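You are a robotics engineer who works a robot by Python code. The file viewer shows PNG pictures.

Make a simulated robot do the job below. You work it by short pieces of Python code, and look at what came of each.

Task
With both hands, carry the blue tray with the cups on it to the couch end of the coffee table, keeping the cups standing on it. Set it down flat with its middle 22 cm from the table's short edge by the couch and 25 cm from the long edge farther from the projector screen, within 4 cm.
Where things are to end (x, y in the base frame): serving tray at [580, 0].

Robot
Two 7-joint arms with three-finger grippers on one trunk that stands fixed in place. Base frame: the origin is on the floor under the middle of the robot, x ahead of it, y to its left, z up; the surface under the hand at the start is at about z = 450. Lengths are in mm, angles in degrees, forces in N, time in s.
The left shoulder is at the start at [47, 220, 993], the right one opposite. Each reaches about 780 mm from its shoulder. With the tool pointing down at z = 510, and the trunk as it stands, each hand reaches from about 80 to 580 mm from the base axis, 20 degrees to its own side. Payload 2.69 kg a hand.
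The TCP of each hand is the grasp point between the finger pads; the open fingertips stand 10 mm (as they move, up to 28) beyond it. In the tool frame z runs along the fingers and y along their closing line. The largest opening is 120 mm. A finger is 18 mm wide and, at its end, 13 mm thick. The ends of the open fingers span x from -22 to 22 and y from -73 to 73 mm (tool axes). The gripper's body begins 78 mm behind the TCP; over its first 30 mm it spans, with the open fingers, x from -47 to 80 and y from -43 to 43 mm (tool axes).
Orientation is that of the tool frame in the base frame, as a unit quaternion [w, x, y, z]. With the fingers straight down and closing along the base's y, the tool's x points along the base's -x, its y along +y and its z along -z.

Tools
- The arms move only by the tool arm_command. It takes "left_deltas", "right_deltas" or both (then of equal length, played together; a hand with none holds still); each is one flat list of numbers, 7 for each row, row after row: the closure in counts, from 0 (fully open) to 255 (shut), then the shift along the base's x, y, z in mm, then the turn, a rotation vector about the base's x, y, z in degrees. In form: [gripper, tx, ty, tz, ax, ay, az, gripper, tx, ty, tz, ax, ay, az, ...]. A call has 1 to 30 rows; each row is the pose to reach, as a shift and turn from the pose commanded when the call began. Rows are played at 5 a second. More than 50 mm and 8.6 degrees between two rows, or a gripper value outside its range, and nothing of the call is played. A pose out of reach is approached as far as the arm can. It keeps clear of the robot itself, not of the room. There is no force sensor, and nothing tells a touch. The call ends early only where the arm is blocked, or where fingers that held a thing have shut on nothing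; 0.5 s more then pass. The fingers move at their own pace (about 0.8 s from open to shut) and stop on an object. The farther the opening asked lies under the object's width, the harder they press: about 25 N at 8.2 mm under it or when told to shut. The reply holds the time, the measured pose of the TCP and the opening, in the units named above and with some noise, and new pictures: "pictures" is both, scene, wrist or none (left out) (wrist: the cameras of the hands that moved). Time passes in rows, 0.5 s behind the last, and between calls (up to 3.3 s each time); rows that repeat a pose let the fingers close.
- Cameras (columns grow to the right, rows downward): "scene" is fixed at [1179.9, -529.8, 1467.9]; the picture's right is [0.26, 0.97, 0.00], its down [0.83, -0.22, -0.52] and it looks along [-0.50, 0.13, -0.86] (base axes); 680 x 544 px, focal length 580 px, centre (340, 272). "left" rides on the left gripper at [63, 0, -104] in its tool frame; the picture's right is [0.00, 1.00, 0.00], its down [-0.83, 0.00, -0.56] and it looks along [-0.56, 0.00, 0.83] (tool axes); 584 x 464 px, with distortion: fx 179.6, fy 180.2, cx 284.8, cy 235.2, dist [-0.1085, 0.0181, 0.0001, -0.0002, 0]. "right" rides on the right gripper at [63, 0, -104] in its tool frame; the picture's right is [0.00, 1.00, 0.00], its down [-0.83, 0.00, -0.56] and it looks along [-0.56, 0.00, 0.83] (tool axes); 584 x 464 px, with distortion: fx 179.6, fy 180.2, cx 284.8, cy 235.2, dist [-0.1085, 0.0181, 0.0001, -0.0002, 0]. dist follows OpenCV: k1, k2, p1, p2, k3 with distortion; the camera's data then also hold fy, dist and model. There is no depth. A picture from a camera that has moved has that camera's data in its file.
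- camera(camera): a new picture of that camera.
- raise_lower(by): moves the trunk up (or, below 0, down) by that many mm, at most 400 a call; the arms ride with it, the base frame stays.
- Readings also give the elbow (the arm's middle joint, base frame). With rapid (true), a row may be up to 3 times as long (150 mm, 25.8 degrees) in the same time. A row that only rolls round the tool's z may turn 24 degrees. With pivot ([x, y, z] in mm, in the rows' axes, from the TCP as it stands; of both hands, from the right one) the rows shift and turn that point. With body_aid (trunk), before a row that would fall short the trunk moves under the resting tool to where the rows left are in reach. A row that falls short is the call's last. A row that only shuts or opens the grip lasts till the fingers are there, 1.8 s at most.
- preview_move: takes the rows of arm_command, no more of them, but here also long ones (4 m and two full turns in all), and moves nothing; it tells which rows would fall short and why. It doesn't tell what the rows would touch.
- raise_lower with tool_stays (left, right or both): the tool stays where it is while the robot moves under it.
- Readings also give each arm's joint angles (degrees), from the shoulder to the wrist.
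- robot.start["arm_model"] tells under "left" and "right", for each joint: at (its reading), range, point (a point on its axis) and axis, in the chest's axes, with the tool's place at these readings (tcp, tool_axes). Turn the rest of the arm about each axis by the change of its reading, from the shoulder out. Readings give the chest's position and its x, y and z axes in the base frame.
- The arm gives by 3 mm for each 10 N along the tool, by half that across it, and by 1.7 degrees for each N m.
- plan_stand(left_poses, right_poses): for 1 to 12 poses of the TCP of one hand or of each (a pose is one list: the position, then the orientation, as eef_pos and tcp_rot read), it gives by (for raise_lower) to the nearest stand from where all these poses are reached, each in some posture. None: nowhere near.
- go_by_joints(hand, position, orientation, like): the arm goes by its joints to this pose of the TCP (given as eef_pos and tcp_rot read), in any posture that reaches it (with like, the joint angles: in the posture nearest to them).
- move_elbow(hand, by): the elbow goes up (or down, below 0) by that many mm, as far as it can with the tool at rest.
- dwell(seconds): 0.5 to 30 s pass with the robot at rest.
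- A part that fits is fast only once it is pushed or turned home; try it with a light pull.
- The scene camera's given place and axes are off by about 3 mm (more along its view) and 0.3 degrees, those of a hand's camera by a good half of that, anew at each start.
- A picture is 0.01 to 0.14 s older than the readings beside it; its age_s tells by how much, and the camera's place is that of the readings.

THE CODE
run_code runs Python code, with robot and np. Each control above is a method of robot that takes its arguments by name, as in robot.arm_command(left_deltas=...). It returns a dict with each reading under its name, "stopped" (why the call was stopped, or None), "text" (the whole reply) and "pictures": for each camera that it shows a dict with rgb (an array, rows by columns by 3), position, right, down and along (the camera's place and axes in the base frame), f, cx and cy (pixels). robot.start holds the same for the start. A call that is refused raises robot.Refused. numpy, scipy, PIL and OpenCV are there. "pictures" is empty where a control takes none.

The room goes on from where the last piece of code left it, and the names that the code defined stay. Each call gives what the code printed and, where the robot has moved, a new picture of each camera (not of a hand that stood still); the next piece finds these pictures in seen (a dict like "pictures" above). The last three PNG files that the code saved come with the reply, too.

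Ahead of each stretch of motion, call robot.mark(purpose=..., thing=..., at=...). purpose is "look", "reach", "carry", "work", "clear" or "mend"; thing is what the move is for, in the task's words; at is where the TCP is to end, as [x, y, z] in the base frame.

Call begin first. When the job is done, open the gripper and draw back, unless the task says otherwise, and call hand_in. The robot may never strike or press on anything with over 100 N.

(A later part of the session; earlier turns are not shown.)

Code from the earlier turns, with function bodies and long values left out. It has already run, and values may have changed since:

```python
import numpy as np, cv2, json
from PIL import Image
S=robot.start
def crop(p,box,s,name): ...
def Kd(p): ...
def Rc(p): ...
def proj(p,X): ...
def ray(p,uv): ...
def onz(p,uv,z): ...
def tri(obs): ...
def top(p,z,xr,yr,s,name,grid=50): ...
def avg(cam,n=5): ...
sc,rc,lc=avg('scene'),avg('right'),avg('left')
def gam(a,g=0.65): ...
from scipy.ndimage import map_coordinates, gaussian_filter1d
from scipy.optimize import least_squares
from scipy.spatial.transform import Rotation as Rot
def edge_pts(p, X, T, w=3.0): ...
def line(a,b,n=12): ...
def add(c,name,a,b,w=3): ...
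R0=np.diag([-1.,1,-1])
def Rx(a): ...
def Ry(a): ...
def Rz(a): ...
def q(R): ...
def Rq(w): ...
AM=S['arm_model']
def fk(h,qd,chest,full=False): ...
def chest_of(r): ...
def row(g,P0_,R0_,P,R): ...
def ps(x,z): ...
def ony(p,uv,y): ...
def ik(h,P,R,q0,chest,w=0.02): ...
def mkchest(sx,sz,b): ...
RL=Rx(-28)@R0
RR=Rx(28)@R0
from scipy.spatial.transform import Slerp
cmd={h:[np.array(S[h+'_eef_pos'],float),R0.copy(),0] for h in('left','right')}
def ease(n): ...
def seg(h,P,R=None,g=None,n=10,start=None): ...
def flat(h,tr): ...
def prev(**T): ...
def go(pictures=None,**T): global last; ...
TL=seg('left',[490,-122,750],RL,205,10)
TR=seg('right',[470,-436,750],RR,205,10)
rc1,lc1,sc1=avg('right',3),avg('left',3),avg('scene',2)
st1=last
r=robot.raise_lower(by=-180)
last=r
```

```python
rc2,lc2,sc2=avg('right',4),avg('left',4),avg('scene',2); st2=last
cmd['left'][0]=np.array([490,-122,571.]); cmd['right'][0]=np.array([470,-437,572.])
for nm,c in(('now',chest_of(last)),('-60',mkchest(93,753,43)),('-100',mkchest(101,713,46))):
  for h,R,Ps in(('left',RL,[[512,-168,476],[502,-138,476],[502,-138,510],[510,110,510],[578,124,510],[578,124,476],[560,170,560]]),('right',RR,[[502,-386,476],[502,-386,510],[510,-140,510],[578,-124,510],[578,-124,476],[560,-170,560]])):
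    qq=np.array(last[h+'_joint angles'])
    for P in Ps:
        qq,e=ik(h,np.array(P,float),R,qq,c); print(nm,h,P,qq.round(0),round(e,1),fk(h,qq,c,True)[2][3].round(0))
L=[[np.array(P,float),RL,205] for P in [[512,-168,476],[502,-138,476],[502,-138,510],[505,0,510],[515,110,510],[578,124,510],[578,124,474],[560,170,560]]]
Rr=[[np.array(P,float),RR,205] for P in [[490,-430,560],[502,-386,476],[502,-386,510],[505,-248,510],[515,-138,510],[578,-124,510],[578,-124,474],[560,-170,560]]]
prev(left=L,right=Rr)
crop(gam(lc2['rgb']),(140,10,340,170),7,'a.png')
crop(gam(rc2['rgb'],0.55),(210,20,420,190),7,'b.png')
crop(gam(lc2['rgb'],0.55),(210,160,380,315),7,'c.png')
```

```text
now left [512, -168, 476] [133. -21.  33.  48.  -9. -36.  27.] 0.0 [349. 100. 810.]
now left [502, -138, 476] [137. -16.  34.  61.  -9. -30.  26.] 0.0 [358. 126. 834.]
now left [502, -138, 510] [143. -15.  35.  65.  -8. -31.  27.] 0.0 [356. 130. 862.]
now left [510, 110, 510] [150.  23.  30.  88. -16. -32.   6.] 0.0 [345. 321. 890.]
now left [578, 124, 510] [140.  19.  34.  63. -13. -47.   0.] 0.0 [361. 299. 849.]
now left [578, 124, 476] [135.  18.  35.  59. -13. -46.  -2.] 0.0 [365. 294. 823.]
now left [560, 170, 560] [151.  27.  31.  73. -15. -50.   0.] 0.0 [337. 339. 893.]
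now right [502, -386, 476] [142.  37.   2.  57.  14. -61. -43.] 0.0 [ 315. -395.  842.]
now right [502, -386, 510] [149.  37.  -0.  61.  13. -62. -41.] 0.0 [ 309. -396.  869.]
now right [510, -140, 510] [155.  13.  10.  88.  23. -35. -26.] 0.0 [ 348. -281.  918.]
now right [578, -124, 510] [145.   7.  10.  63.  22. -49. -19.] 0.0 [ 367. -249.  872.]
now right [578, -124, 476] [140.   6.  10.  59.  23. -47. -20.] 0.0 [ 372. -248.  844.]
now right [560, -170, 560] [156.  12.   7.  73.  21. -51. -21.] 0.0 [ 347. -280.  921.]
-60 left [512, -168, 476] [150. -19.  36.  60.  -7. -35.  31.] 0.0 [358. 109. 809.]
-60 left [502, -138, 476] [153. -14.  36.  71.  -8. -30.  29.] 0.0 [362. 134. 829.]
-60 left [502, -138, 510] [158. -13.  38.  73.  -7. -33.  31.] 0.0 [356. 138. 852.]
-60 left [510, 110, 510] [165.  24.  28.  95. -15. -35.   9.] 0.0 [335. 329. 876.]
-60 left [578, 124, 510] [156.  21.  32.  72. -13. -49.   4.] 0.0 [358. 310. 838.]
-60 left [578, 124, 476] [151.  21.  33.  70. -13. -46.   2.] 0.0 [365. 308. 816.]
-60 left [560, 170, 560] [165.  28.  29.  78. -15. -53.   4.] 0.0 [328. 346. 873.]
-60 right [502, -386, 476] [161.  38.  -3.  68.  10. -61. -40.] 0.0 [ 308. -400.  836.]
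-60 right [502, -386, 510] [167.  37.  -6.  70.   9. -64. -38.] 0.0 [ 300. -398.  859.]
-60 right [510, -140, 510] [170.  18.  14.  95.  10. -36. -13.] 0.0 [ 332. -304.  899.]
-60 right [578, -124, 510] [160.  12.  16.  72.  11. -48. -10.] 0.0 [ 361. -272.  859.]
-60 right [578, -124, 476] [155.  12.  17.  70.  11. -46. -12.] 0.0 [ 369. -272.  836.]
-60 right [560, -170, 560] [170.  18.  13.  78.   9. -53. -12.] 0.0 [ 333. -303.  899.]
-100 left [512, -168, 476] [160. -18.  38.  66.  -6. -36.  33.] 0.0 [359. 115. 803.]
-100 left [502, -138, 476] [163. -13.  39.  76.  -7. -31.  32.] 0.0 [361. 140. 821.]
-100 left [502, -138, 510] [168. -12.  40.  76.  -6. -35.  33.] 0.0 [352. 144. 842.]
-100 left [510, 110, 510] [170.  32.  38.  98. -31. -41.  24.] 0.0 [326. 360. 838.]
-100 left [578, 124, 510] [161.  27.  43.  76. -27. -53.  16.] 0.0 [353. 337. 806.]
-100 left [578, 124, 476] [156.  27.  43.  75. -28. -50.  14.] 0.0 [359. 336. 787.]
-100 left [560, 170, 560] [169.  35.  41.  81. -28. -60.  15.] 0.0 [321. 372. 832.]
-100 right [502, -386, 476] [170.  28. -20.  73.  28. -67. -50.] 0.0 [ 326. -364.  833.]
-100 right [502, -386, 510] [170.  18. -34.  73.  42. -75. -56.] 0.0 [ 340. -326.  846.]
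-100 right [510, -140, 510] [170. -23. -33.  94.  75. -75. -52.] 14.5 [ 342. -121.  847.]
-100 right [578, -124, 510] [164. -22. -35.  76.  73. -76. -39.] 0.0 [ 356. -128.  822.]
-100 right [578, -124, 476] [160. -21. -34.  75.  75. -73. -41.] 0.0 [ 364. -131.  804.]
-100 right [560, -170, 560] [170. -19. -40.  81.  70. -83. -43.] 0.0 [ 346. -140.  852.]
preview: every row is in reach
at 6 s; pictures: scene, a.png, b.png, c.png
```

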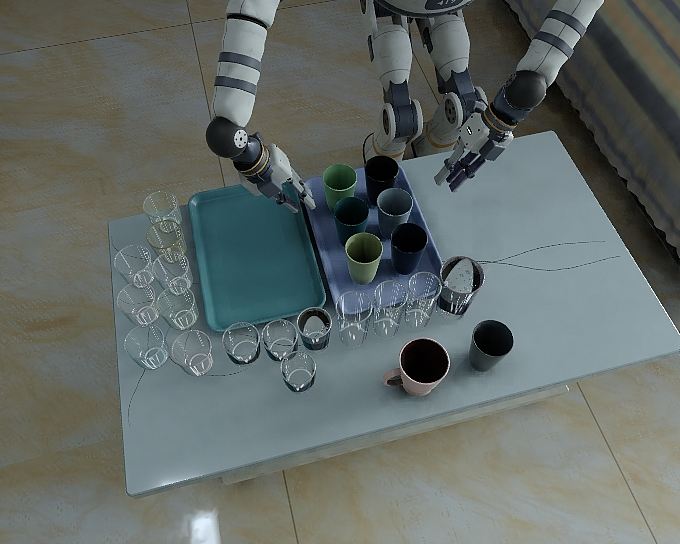

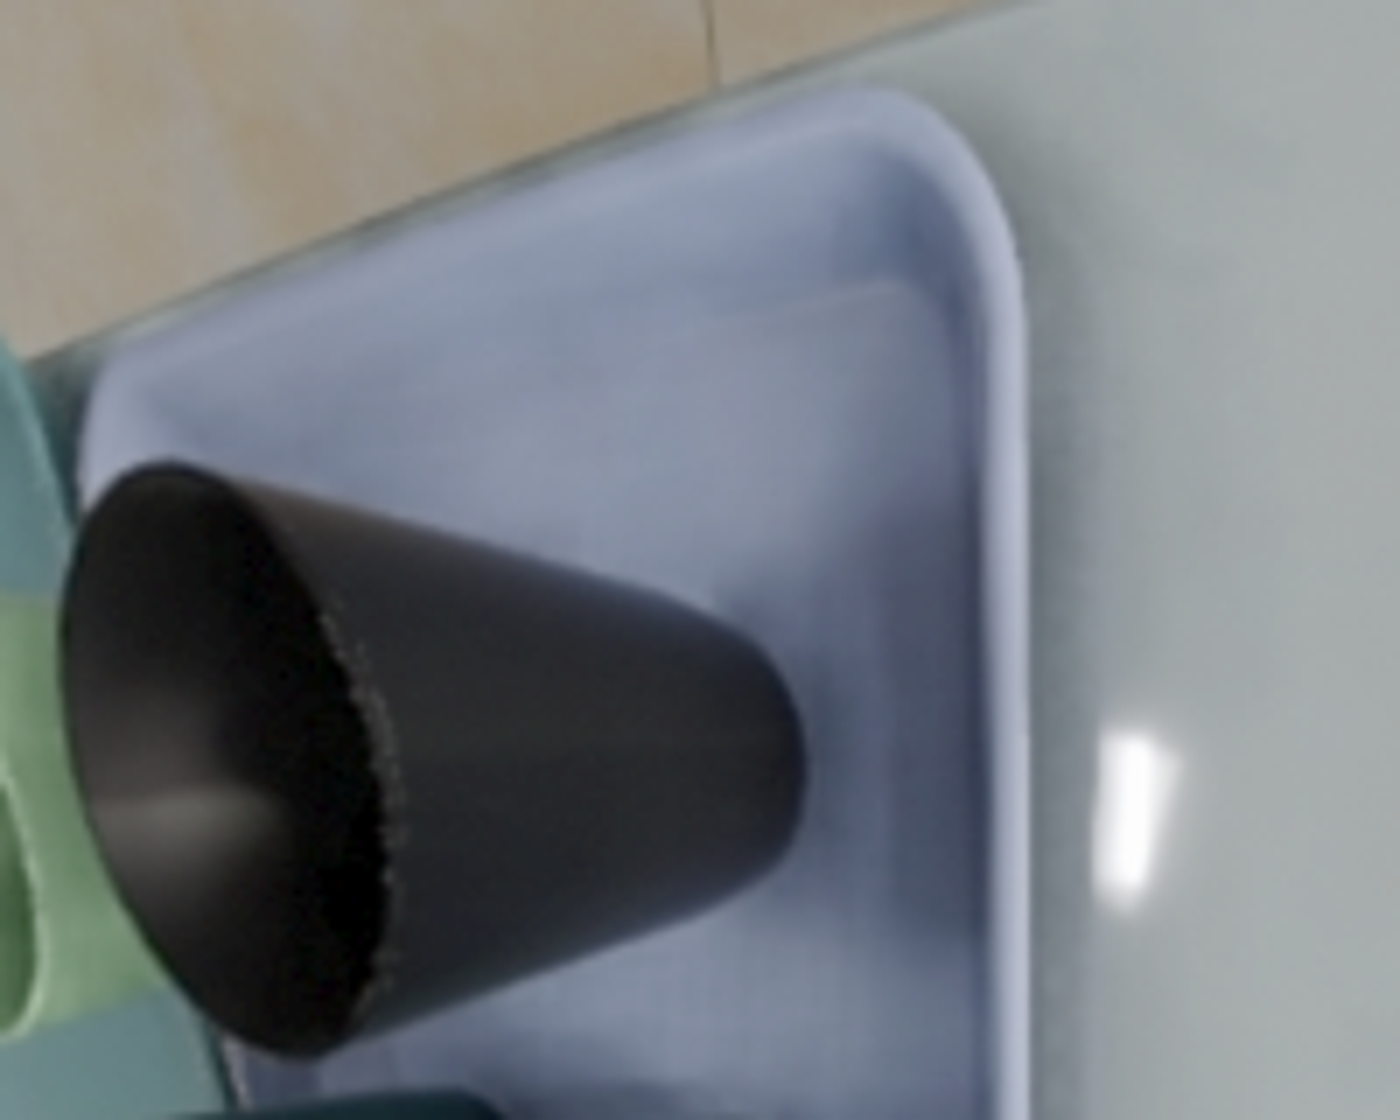

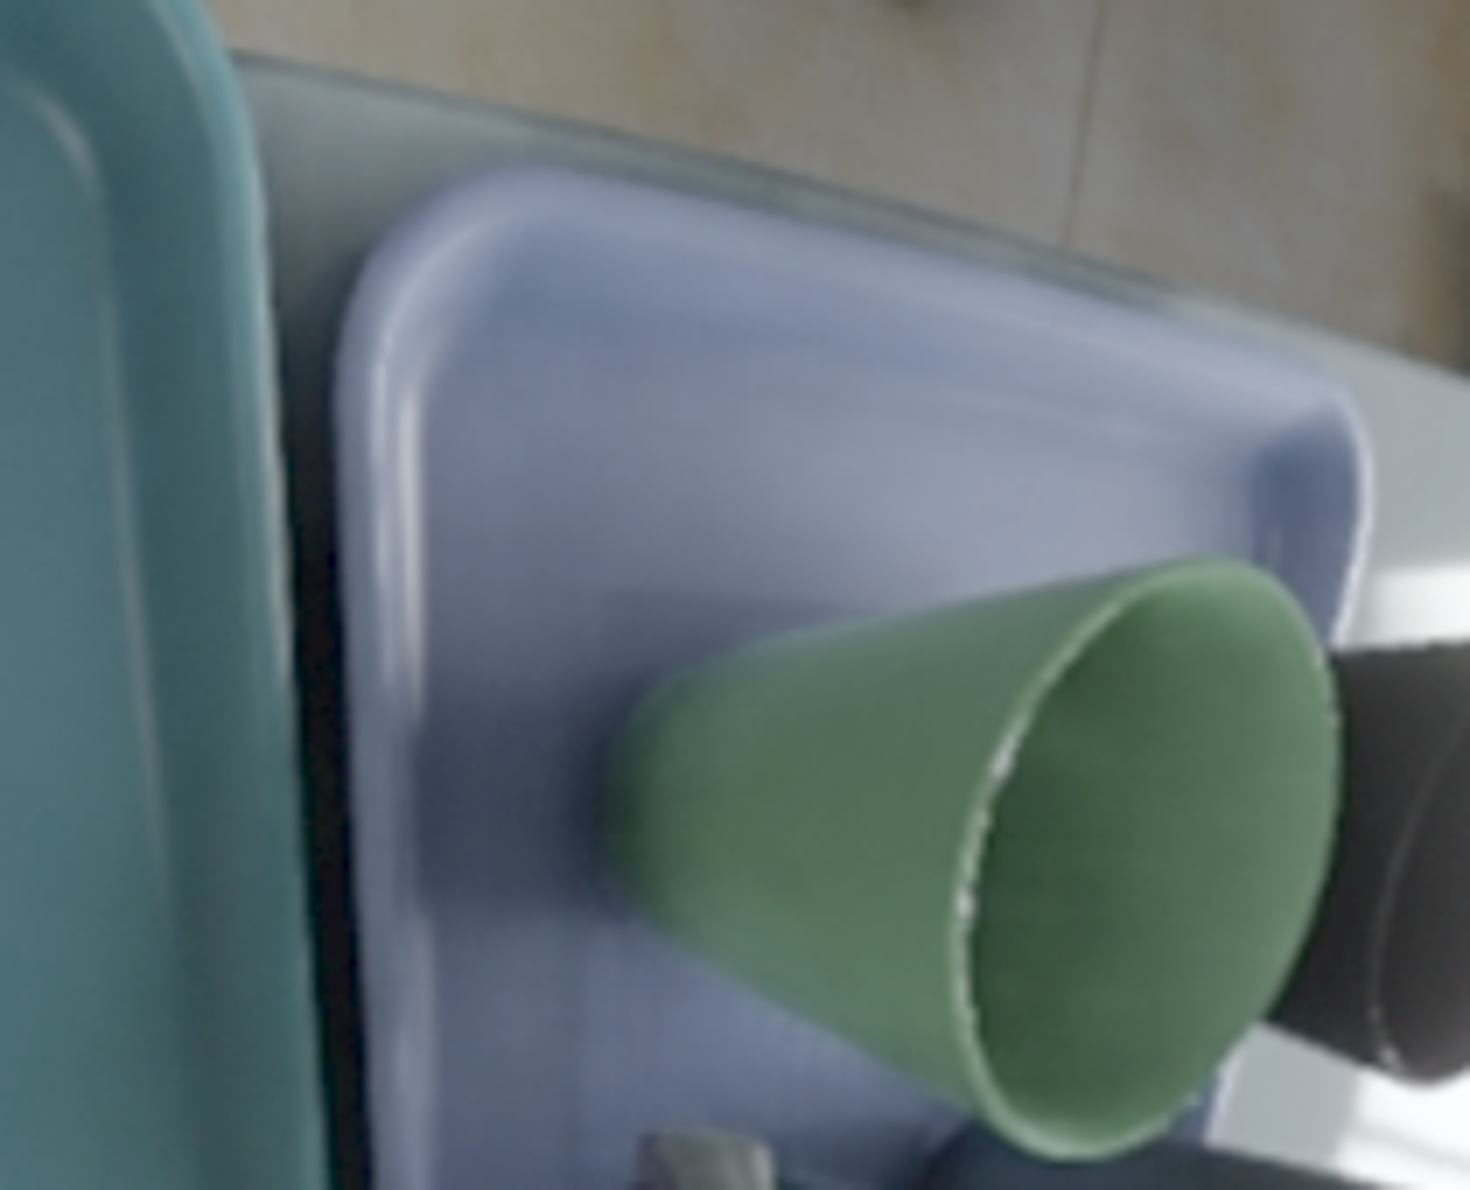

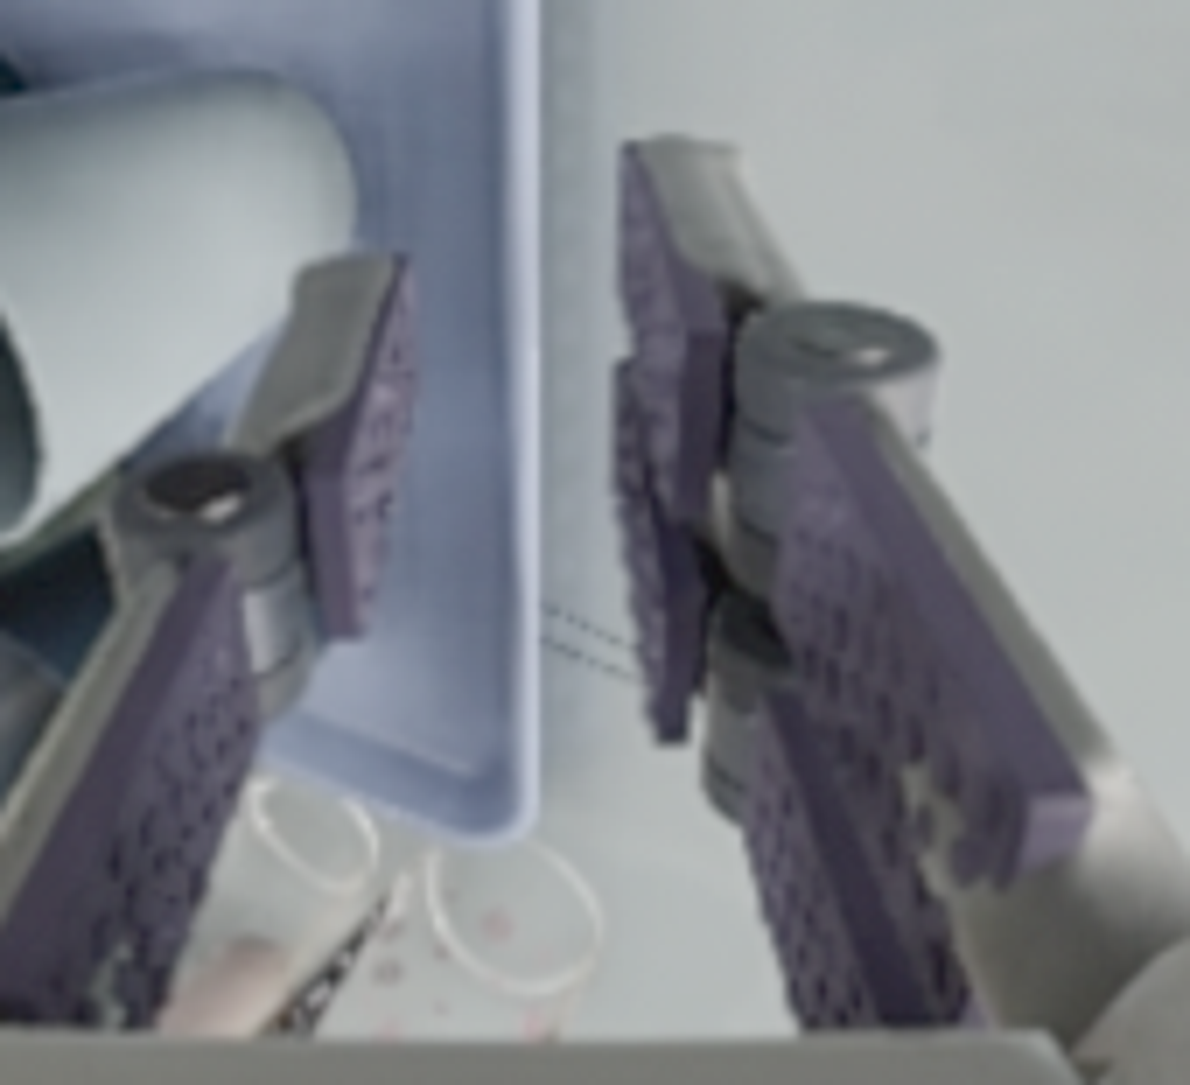

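```python
for h,cams in(('left',(lc,lc1,lc2)),('right',(rc,rc1,rc2))):
    for p,st in zip(cams,(S,st1,st2)):
        R=Rq(st[h+'_tcp_rot']); P=np.array(st[h+'_eef_pos']); Pf,Rf=fk(h,st[h+'_joint angles'],chest_of(st))
        print(h,(R.T@(p['position']-P)).round(1),(R.T@p['right']).round(4),(R.T@p['along']).round(4),'fk',Pf.round(1),(Rf.T@(p['position']-Pf)).round(1))
# near corners, rectified on the rim plane, in all six views
Z=461
A=[top(p,Z,(315,415),(-245,-145),4.5,None,10) for p in(lc,lc1,lc2,rc,rc1,rc2)]
Image.fromarray(np.vstack([np.hstack(A[:3]),np.hstack(A[3:])])).save('a.png')
A=[top(p,Z,(315,415),(-440,-340),4.5,None,10) for p in(lc,lc1,lc2,rc,rc1,rc2)]
Image.fromarray(np.vstack([np.hstack(A[:3]),np.hstack(A[3:])])).save('b.png')
A=[top(p,442,(590,790),(-260,240),1.5,None,50) for p in(lc,lc1,lc2,rc,rc1,sc)]
Image.fromarray(np.hstack([np.vstack(A[:3]),np.vstack(A[3:])])).save('c.png')
```

```text
left [  64.3    3.6 -104.5] [-4.6e-03  1.0e+00 -4.0e-04] [-0.5553 -0.0023  0.8316] fk [468.2  18.9 755. ] [  63.7    3.1 -103.7]
left [  63.8    0.6 -105. ] [-0.0057  0.9999  0.0025] [-0.5556 -0.0052  0.8314] fk [ 490.  -121.   750.4] [  63.9    0.9 -103.8]
left [  64.6    2.1 -104.1] [-0.0051  1.      0.0025] [-0.5539 -0.0049  0.8326] fk [ 489.5 -121.9  570.8] [  64.1    1.3 -104.3]
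right [  63.5   -1.8 -103. ] [ 0.0026  1.     -0.0024] [-0.5547  0.0035  0.832 ] fk [ 317.8 -252.7  743.8] [  63.8   -0.8 -101.7]
right [  63.2   -2.2 -103.5] [ 3.500e-03  9.999e-01 -7.000e-04] [-0.5543  0.0025  0.8322] fk [ 469.3 -437.4  751. ] [  63.    -1.7 -103.4]
right [  64.3   -0.3 -101. ] [2.6000e-03 1.0001e+00 5.0000e-04] [-0.5561  0.001   0.8311] fk [ 470.1 -437.4  571. ] [  64.3   -0.6 -102.7]
at 6 s; pictures: a.png, b.png, c.png
```

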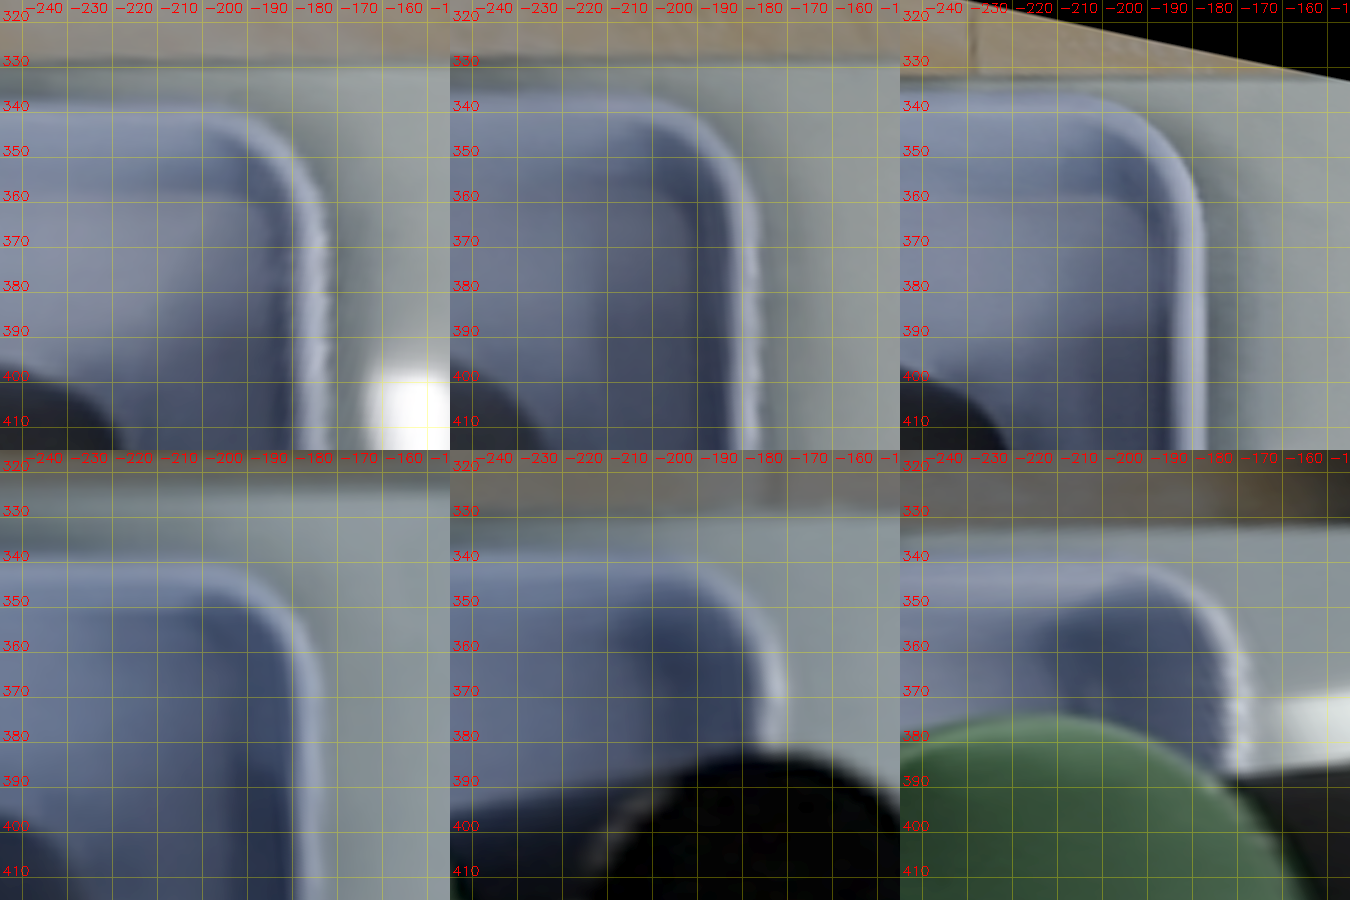

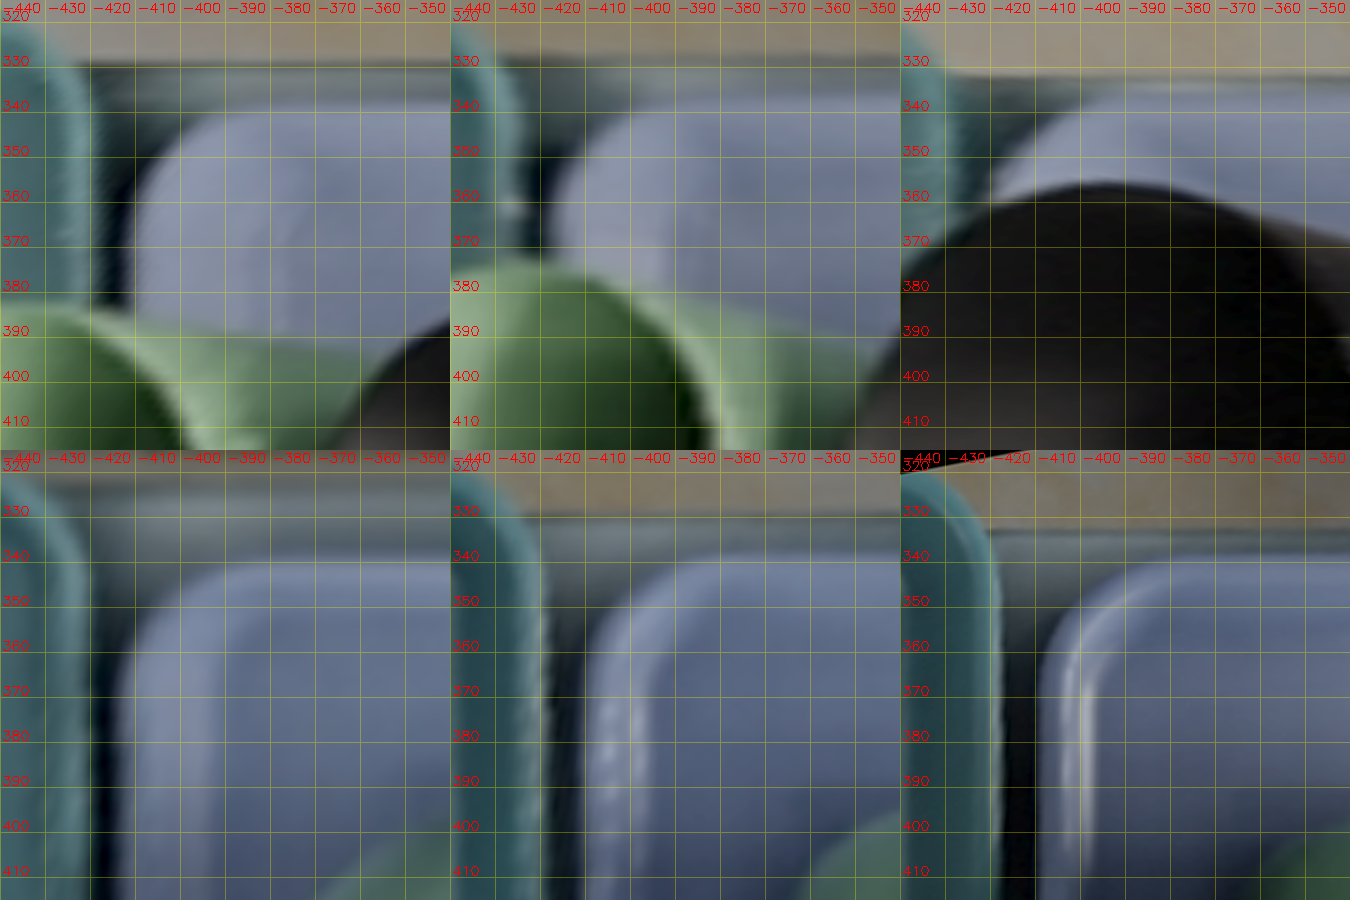

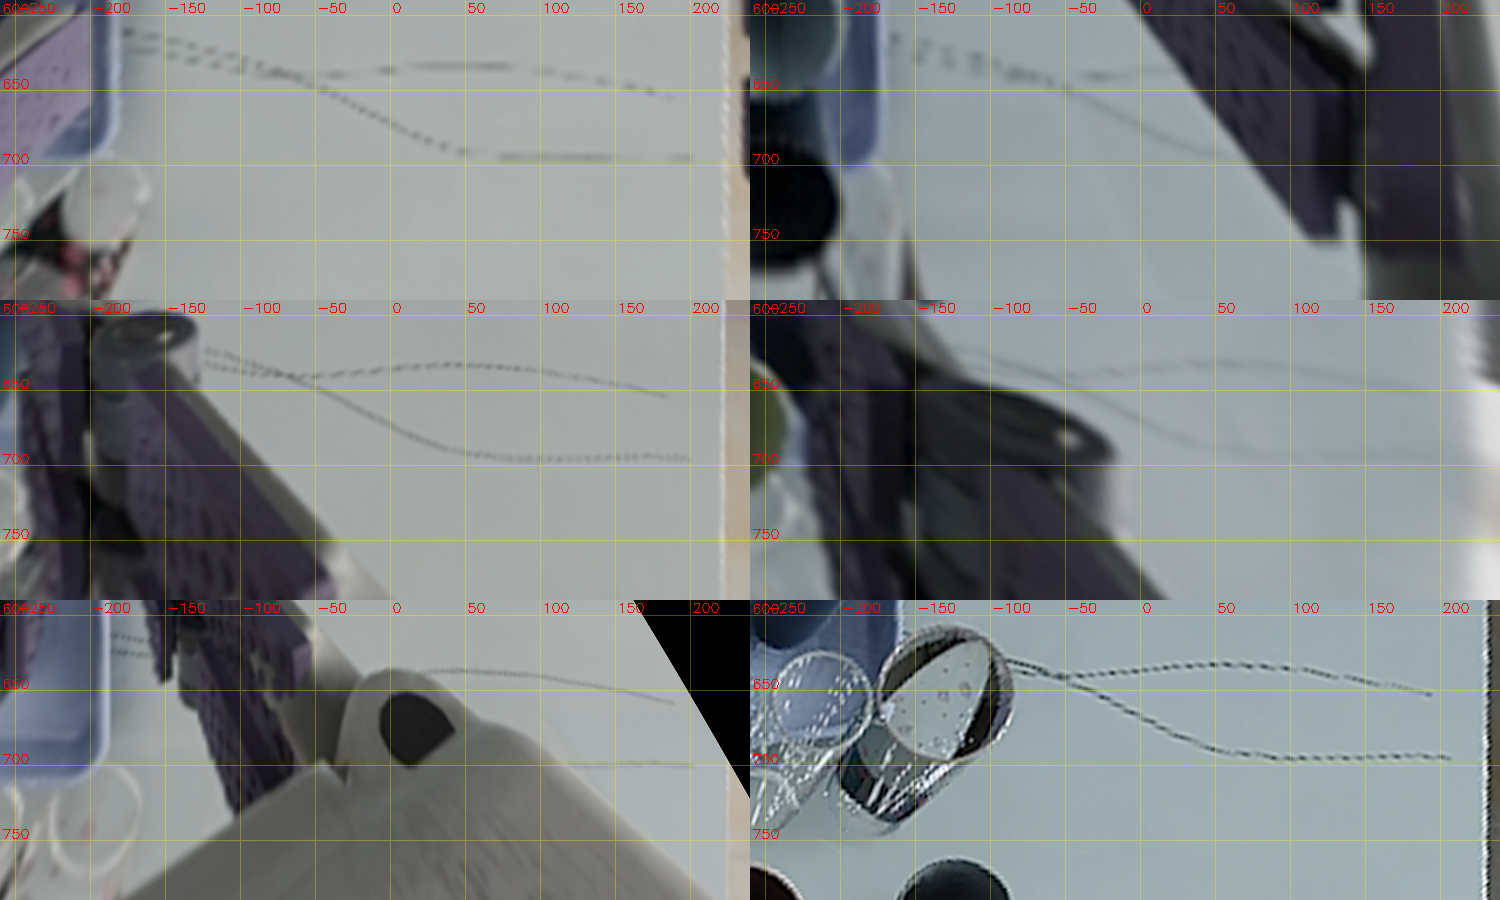

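```python
for i in range(3):
    r=robot.camera(camera='left'); print(r['pictures']['left']['position'],r.get('left_eef_pos'),r.get('clock'))
def adj(p,d):
    p=dict(p); R=Rc(p); p['position']=p['position']+R.T@d[:3]; R2=Rot.from_rotvec(np.radians(d[3:])).as_matrix()@R
    p['right'],p['down'],p['along']=R2; return p
# hand-picked straight edge stretches, refined in rectified strips
def strip_edge(p,z,ax,v0,lo,hi,kind,w=7,n=6):
    out=[]; im=p['rgb'].astype(float); s=np.arange(-w-5,w+5.01,0.2)
    for c0,c1 in zip(np.linspace(lo,hi,n+1)[:-1],np.linspace(lo,hi,n+1)[1:]):
        pr=0
        for c in np.linspace(c0,c1,12):
            X=np.zeros((len(s),3)); X[:,2]=z; X[:,ax]=v0+s; X[:,1-ax]=c; u=proj(p,X)
            pr=pr+np.stack([map_coordinates(im[...,k],[u[:,1],u[:,0]],order=1) for k in range(3)],1)/12
        if kind=='dark': g=gaussian_filter1d(pr.sum(1),7,order=2)
        elif kind=='any': g=np.linalg.norm(gaussian_filter1d(pr,5,axis=0,order=1),axis=1)
        else: g=gaussian_filter1d(pr[:,2],4,order=1)*(1 if kind=='b+' else -1)
        g[np.abs(s)>w]=-1e9; X=np.zeros(3); X[2]=z; X[ax]=v0+s[g.argmax()]; X[1-ax]=(c0+c1)/2; out.append(X)
    return np.array(out)
V=dict(lc=lc,lc1=lc1,lc2=lc2,rc=rc,rc1=rc1,rc2=rc2,sc=sc)
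OBS=[]
def ob(v,name,z,ax,v0,lo,hi,kind,w=6,n=5):
    X=strip_edge(V[v],z,ax,v0,lo,hi,kind,w,n); OBS.append((v,name,ax,proj(V[v],X))); print(v,name,X[:,ax].round(1))
for v in('lc','lc1','lc2','rc','rc1','rc2'): ob(v,'bx0',461,0,338,-375,-215 if v!='rc2' else -290,'b+',4)
ob('sc','bx0',461,0,338,-375,-352,'b+',4,2)
ob('lc','by1',461,1,-173,370,640,'b-',4);ob('lc1','by1',461,1,-175,370,560,'b-',4);ob('lc2','by1',461,1,-176,370,640,'b-',4);ob('rc','by1',461,1,-173,370,640,'b-',4)
ob('rc1','by1',461,1,-170,366,380,'b-',4,1)
ob('lc','by0',461,1,-410,367,383,'b+',4,1);ob('lc1','by0',461,1,-416,362,372,'b+',4,1)
ob('rc','by0',461,1,-412,370,620,'b+',4);ob('rc1','by0',461,1,-410,370,640,'b+',4);ob('rc2','by0',461,1,-409,370,470,'b+',4);ob('sc','by0',461,1,-404,380,620,'b+',4)
ob('rc','bx1',461,0,682,-312,-290,'any',5,1);ob('lc','bx1',461,0,682,-215,-198,'any',5,1);ob('lc2','bx1',461,0,686,-235,-205,'any',5,2);ob('rc2','bx1',461,0,682,-382,-360,'b-',6,1)
for v,x in(('lc',325),('lc1',325),('rc',327),('sc',326)): ob(v,'tx0',442,0,x,-130,180,'b+',5)
ob('rc1','tx0',442,0,326,-140,60,'b+',5);ob('rc2','tx0',442,0,326,-160,0,'b+',5);ob('lc2','tx0',442,0,325,-205,-185,'b+',5,2)
for v in('lc','lc1','lc2','rc1','sc'):
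    ob(v,'v1',442,0,634,35,65,'dark',7,2); ob(v,'v2',442,0,696,125,185,'dark',7,3)
for v,y in(('lc',226),('lc1',223),('rc',224),('sc',231)): ob(v,'ty1',442,1,y,360,520,'b-',7,3)
```

```text
[425.5 -71.5 662.2] None None
[425.5 -71.5 662.2] None None
[425.5 -71.5 662.2] None None
lc bx0 [338.2 337.8 337.8 337.8 338. ]
lc1 bx0 [336.4 335.8 336.2 336.  335.8]
lc2 bx0 [334.2 335.8 335.6 335.4 335.6]
rc bx0 [339.4 338.8 338.8 338.6 338.6]
rc1 bx0 [338.2 338.2 338.4 338.  337.8]
rc2 bx0 [338.4 338.4 338.4 338.2 338.2]
sc bx0 [338.  338.2]
lc by1 [-172.4 -172.2 -172.  -171.8 -171. ]
lc1 by1 [-176.6 -176.4 -176.4 -176.2 -176.4]
lc2 by1 [-177.2 -177.  -177.  -177.  -177. ]
rc by1 [-173.4 -173.2 -172.6 -173.  -172.8]
rc1 by1 [-170.4]
lc by0 [-411.]
lc1 by0 [-416.6]
rc by0 [-413.  -412.6 -412.6 -412.2 -412.4]
rc1 by0 [-410.4 -410.4 -410.4 -410.  -409.8]
rc2 by0 [-409.  -409.  -409.2 -409.2 -409. ]
sc by0 [-403.6 -403.8 -403.6 -403.6 -403.8]
rc bx1 [682.4]
lc bx1 [681.]
lc2 bx1 [683.4 683.2]
rc2 bx1 [688.]
lc tx0 [325.8 325.8 325.2 324.  324.8]
lc1 tx0 [324.2 323.8 322.8 324.2 320.2]
rc tx0 [327.6 327.4 327.2 327.2 327. ]
sc tx0 [325.4 326.  325.8 326.2 326.2]
rc1 tx0 [325.4 324.4 324.  323.6 323.2]
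rc2 tx0 [325.2 325.  324.4 324.4 324.4]
lc2 tx0 [324. 324.]
lc v1 [633. 633.]
lc v2 [694.  694.2 694.2]
lc1 v1 [632.8 633.6]
lc1 v2 [695.  694.6 694. ]
lc2 v1 [637.  637.6]
lc2 v2 [700.  699.4 699. ]
rc1 v1 [632.8 631.8]
rc1 v2 [694.2 693.6 693.6]
sc v1 [633. 633.]
sc v2 [695.  694.4 693.8]
lc ty1 [225.8 225.8 225.6]
lc1 ty1 [216.2 216.2 222. ]
rc ty1 [224. 224. 224.]
sc ty1 [232.  232.  231.2]
at 6 s; pictures: none, as the robot has not moved
```

```python
names=['bx0','bx1','by0','by1','tx0','ty1','v1','v2a','zt','zr']
def solveBA(OBS,V,names,x0,rho=1.5):
    vs=list(V); nn=len(names)
    def unpack(x):
        g=dict(zip(names,x[:nn])); m={'l':x[nn:nn+6],'r':x[nn+6:nn+12],'s':x[nn+12:nn+18]}
        d={v:x[nn+18+6*i:nn+24+6*i] for i,v in enumerate(vs)}; return g,m,d
    def f(x):
        g,m,d=unpack(x); C={v:adj(V[v],m[v[0]]+d[v]) for v in vs}; res=[]
        for v,n,ax,uv in OBS:
            if (v,n)==('lc1','ty1'): continue
            n_='v2a' if n=='v2' else n
            z=g['zr'] if n[0]=='b' else g['zt']
            X=onz(C[v],uv,z); dv=X-C[v]['position']; k=np.hypot(dv[:,ax],dv[:,2])/abs(dv[:,2])
            e=X[:,ax]-g[n_]
            if n[0]=='b': e=e-(1 if n[2]=='1' else -1)*rho*(k-1)
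            sig=0.35*np.linalg.norm(dv,axis=1)/C[v]['f']*k*np.sqrt(len(uv)/2+.5)*(2 if n[0]=='t' else 1)
            res+=list(e/sig)
        for k_,s in(('l',1),('r',1),('s',2)): res+=list(m[k_]/(s*np.array([1.5,1.5,1.8,.2,.2,.2])))
        for v in vs: res+=list(d[v]/np.array([.7,.7,.7,.12,.12,.12]))
        return np.array(res)
    s=least_squares(f,np.r_[x0,np.zeros(18+6*len(vs))],loss='soft_l1',f_scale=2)
    g,m,d=unpack(s.x); sd=np.sqrt(np.diag(np.linalg.inv(s.jac.T@s.jac)))
    print({k:(round(float(v),1),round(float(e),1)) for (k,v),e in zip(g.items(),sd)},'cost',s.cost,len(s.fun))
    print({k:v.round(2) for k,v in m.items()}); print({k:v.round(2) for k,v in d.items()}); return g,m,d
G,M,D=solveBA(OBS,V,names,[338,683,-410,-174,325,225,633,695,442,461])
crop(gam(rc2['rgb'],0.5),(210,160,380,315),7,'a.png')
# fingertip corners from the left camera, in the tool frame
def toolcam(p,pos): 
    t=dict(p); t['position']=np.array(pos,float); t['right']=np.array([0,1.,0]); t['down']=np.array([-.8318,0,-.555]); t['along']=np.array([-.555,0,.8318]); return t
tl=toolcam(lc2,[63.5,1,-104])
def onx(p,uv,x):
    r=ray(p,uv); t=(x-p['position'][0])/r[:,0]; return (p['position']+r*t[:,None]).round(1)
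px=lambda a,b:(210+a/7-.5,160+b/7-.5)
print(onx(tl,[px(410,255),px(298,270),px(348,465)],9),onx(tl,[px(618,143),px(738,148),px(682,335)],22),onx(tl,[px(614,360),px(655,742)],-4))
```

```text
{'bx0': (339.2, 1.5), 'bx1': (680.1, 2.1), 'by0': (-411.0, 1.4), 'by1': (-173.8, 1.2), 'tx0': (327.6, 1.7), 'ty1': (219.9, 2.4), 'v1': (632.5, 1.8), 'v2a': (693.1, 2.1), 'zt': (448.6, 2.0), 'zr': (466.0, 1.5)} cost 35.80949063859027 206
{'l': array([ 0.75,  1.05, -0.81,  0.18,  0.15,  0.03]), 'r': array([-0.04, -0.04, -1.07,  0.14,  0.01, -0.14]), 's': array([-1.2 , -0.22, -0.34, -0.04,  0.25,  0.1 ])}
{'lc': array([-0.66,  0.09, -0.19,  0.01,  0.18,  0.02]), 'lc1': array([ 0.39,  0.14,  0.01,  0.02, -0.05, -0.07]), 'lc2': array([ 0.39, -0.01,  0.06,  0.04, -0.04,  0.05]), 'rc': array([-0.  ,  0.28,  0.05,  0.07, -0.01, -0.  ]), 'rc1': array([ 0.09,  0.03, -0.06,  0.04, -0.01, -0.04]), 'rc2': array([-0.09, -0.33, -0.14, -0.05,  0.02, -0.01]), 'sc': array([-0.06, -0.01, -0.01, -0.  ,  0.02,  0.01])}
[[  9.  -12.7  35.5]
 [  9.  -25.2  31.1]
 [  9.  -14.2 -12.4]] [[ 22.   11.2  36.3]
 [ 22.   24.5  34.7]
 [ 22.   13.1 -14.6]] [[ -4.   11.6  34.3]
 [ -4.   10.9 -32.4]]
at 6 s; pictures: a.png
```

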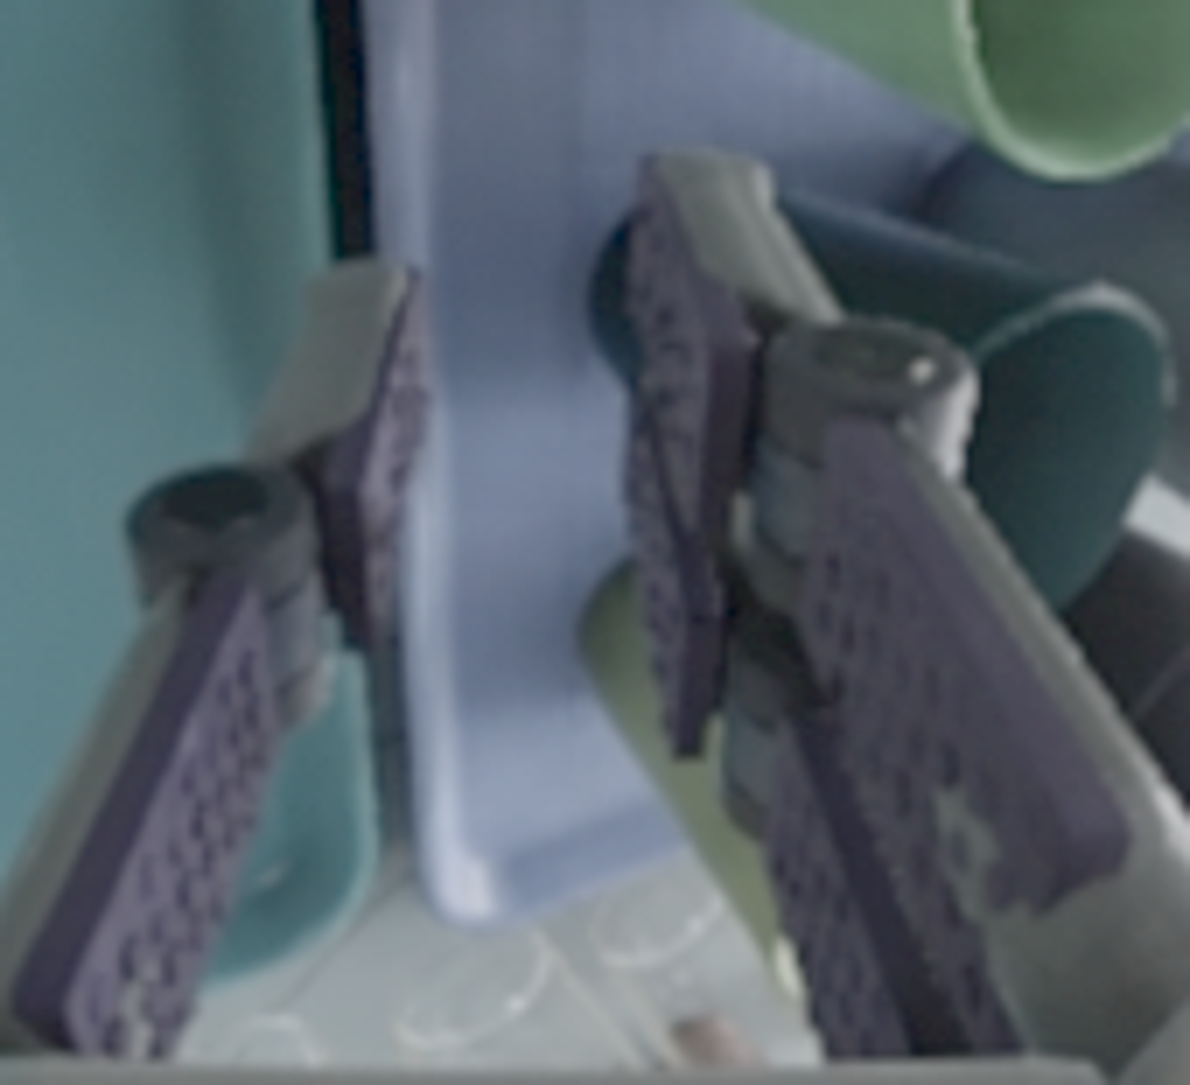

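```python
def tcam(p,pos,right,along):
    t=dict(p); t['position']=np.array(pos,float); t['right']=np.array(right,float); t['along']=np.array(along,float); t['down']=np.cross(t['along'],t['right']); return t
TLc=tcam(lc,[64.1,1.9,-104.2],[-.005,1,.0015],[-.555,-.004,.832])
TRc=tcam(rc,[63.7,-1.2,-102.5],[.003,1,-.001],[-.555,.0023,.832])
p4=lambda a,b:(100+a/4-.5,170+b/4-.5)
Xf=np.array([[9,-60,10],[-9,-60,10],[22,60,10],[4,60,10],[-4,60,10],[-22,60,10],[9,-11.7,28],[22,11.7,28],[-4,11.7,28]],float)
uf=np.array([p4(400,152),p4(423,233),p4(1088,78),p4(1068,168),p4(1057,212),p4(1038,287),px(410,255),px(618,143),px(614,360)])
print((uf-proj(adj(TLc,M['l']),Xf)).round(1))
ur=np.array([px(420,270),px(637,158)])
print((ur-proj(adj(TRc,M['r']),Xf[6:8])).round(1))
C={v:adj(V[v],M[v[0]]+D[v]) for v in V}
# each hand's fingertips as seen by the other hand's camera
def overlay(p,X,box,s,g=0.6):
    im=np.array(Image.fromarray(gam(p['rgb'],g)).crop(box).resize(((box[2]-box[0])*s,(box[3]-box[1])*s),Image.BICUBIC))
    for u in proj(p,X): cv2.circle(im,(int((u[0]+.5-box[0])*s),int((u[1]+.5-box[1])*s)),3,(255,0,0),-1)
    return im
def tips(P,R,gap,L=28):
    g=gap/2; T=np.array([[x,y,L] for x in(-9,9) for y in(-g,-g-13)]+[[x,y,L] for x in(-22,-4,4,22) for y in(g,g+13)]); return np.array(P)+T@R.T
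a=overlay(C['rc2'],tips([490,-122,571],RL,23.4),(420,150,520,230),7); b=overlay(C['lc2'],tips([470,-437.5,571.7],RR,23.4),(40,130,140,210),7)
sc2c=adj(sc2,M['s']+D['sc'])
c=overlay(sc2c,tips([490,-122,571],RL,23.4),(415,130,515,210),7); d=overlay(sc2c,tips([470,-437.5,571.7],RR,23.4),(235,150,335,230),7)
Image.fromarray(np.vstack([np.hstack([a,b]),np.hstack([c,d])])).save('a.png')
A=[top(C[v],453,(325,415),(-245,-155),5,None,10) for v in('lc','lc1','lc2','rc','rc1','rc2')]
Image.fromarray(np.vstack([np.hstack(A[:3]),np.hstack(A[3:])])).save('b.png')
A=[top(C[v],z,(640,800),(-440,-110),2.2,None,20) for v,z in(('lc',455),('lc2',455),('rc2',455),('sc',560),('lc',560),('lc1',560))]
Image.fromarray(np.hstack([np.vstack(A[:3]),np.vstack(A[3:])])).save('c.png')
```

```text
[[ 0.  -1.7]
 [-0.2 -2.5]
 [ 1.6 -2.2]
 [ 2.4 -3.2]
 [ 2.1 -1.6]
 [ 2.4 -2.1]
 [ 0.3 -2.5]
 [-0.1 -2.2]
 [ 0.4 -2.2]]
[[-1.5 -2.3]
 [-1.2 -2. ]]
at 6 s; pictures: a.png, b.png, c.png
```

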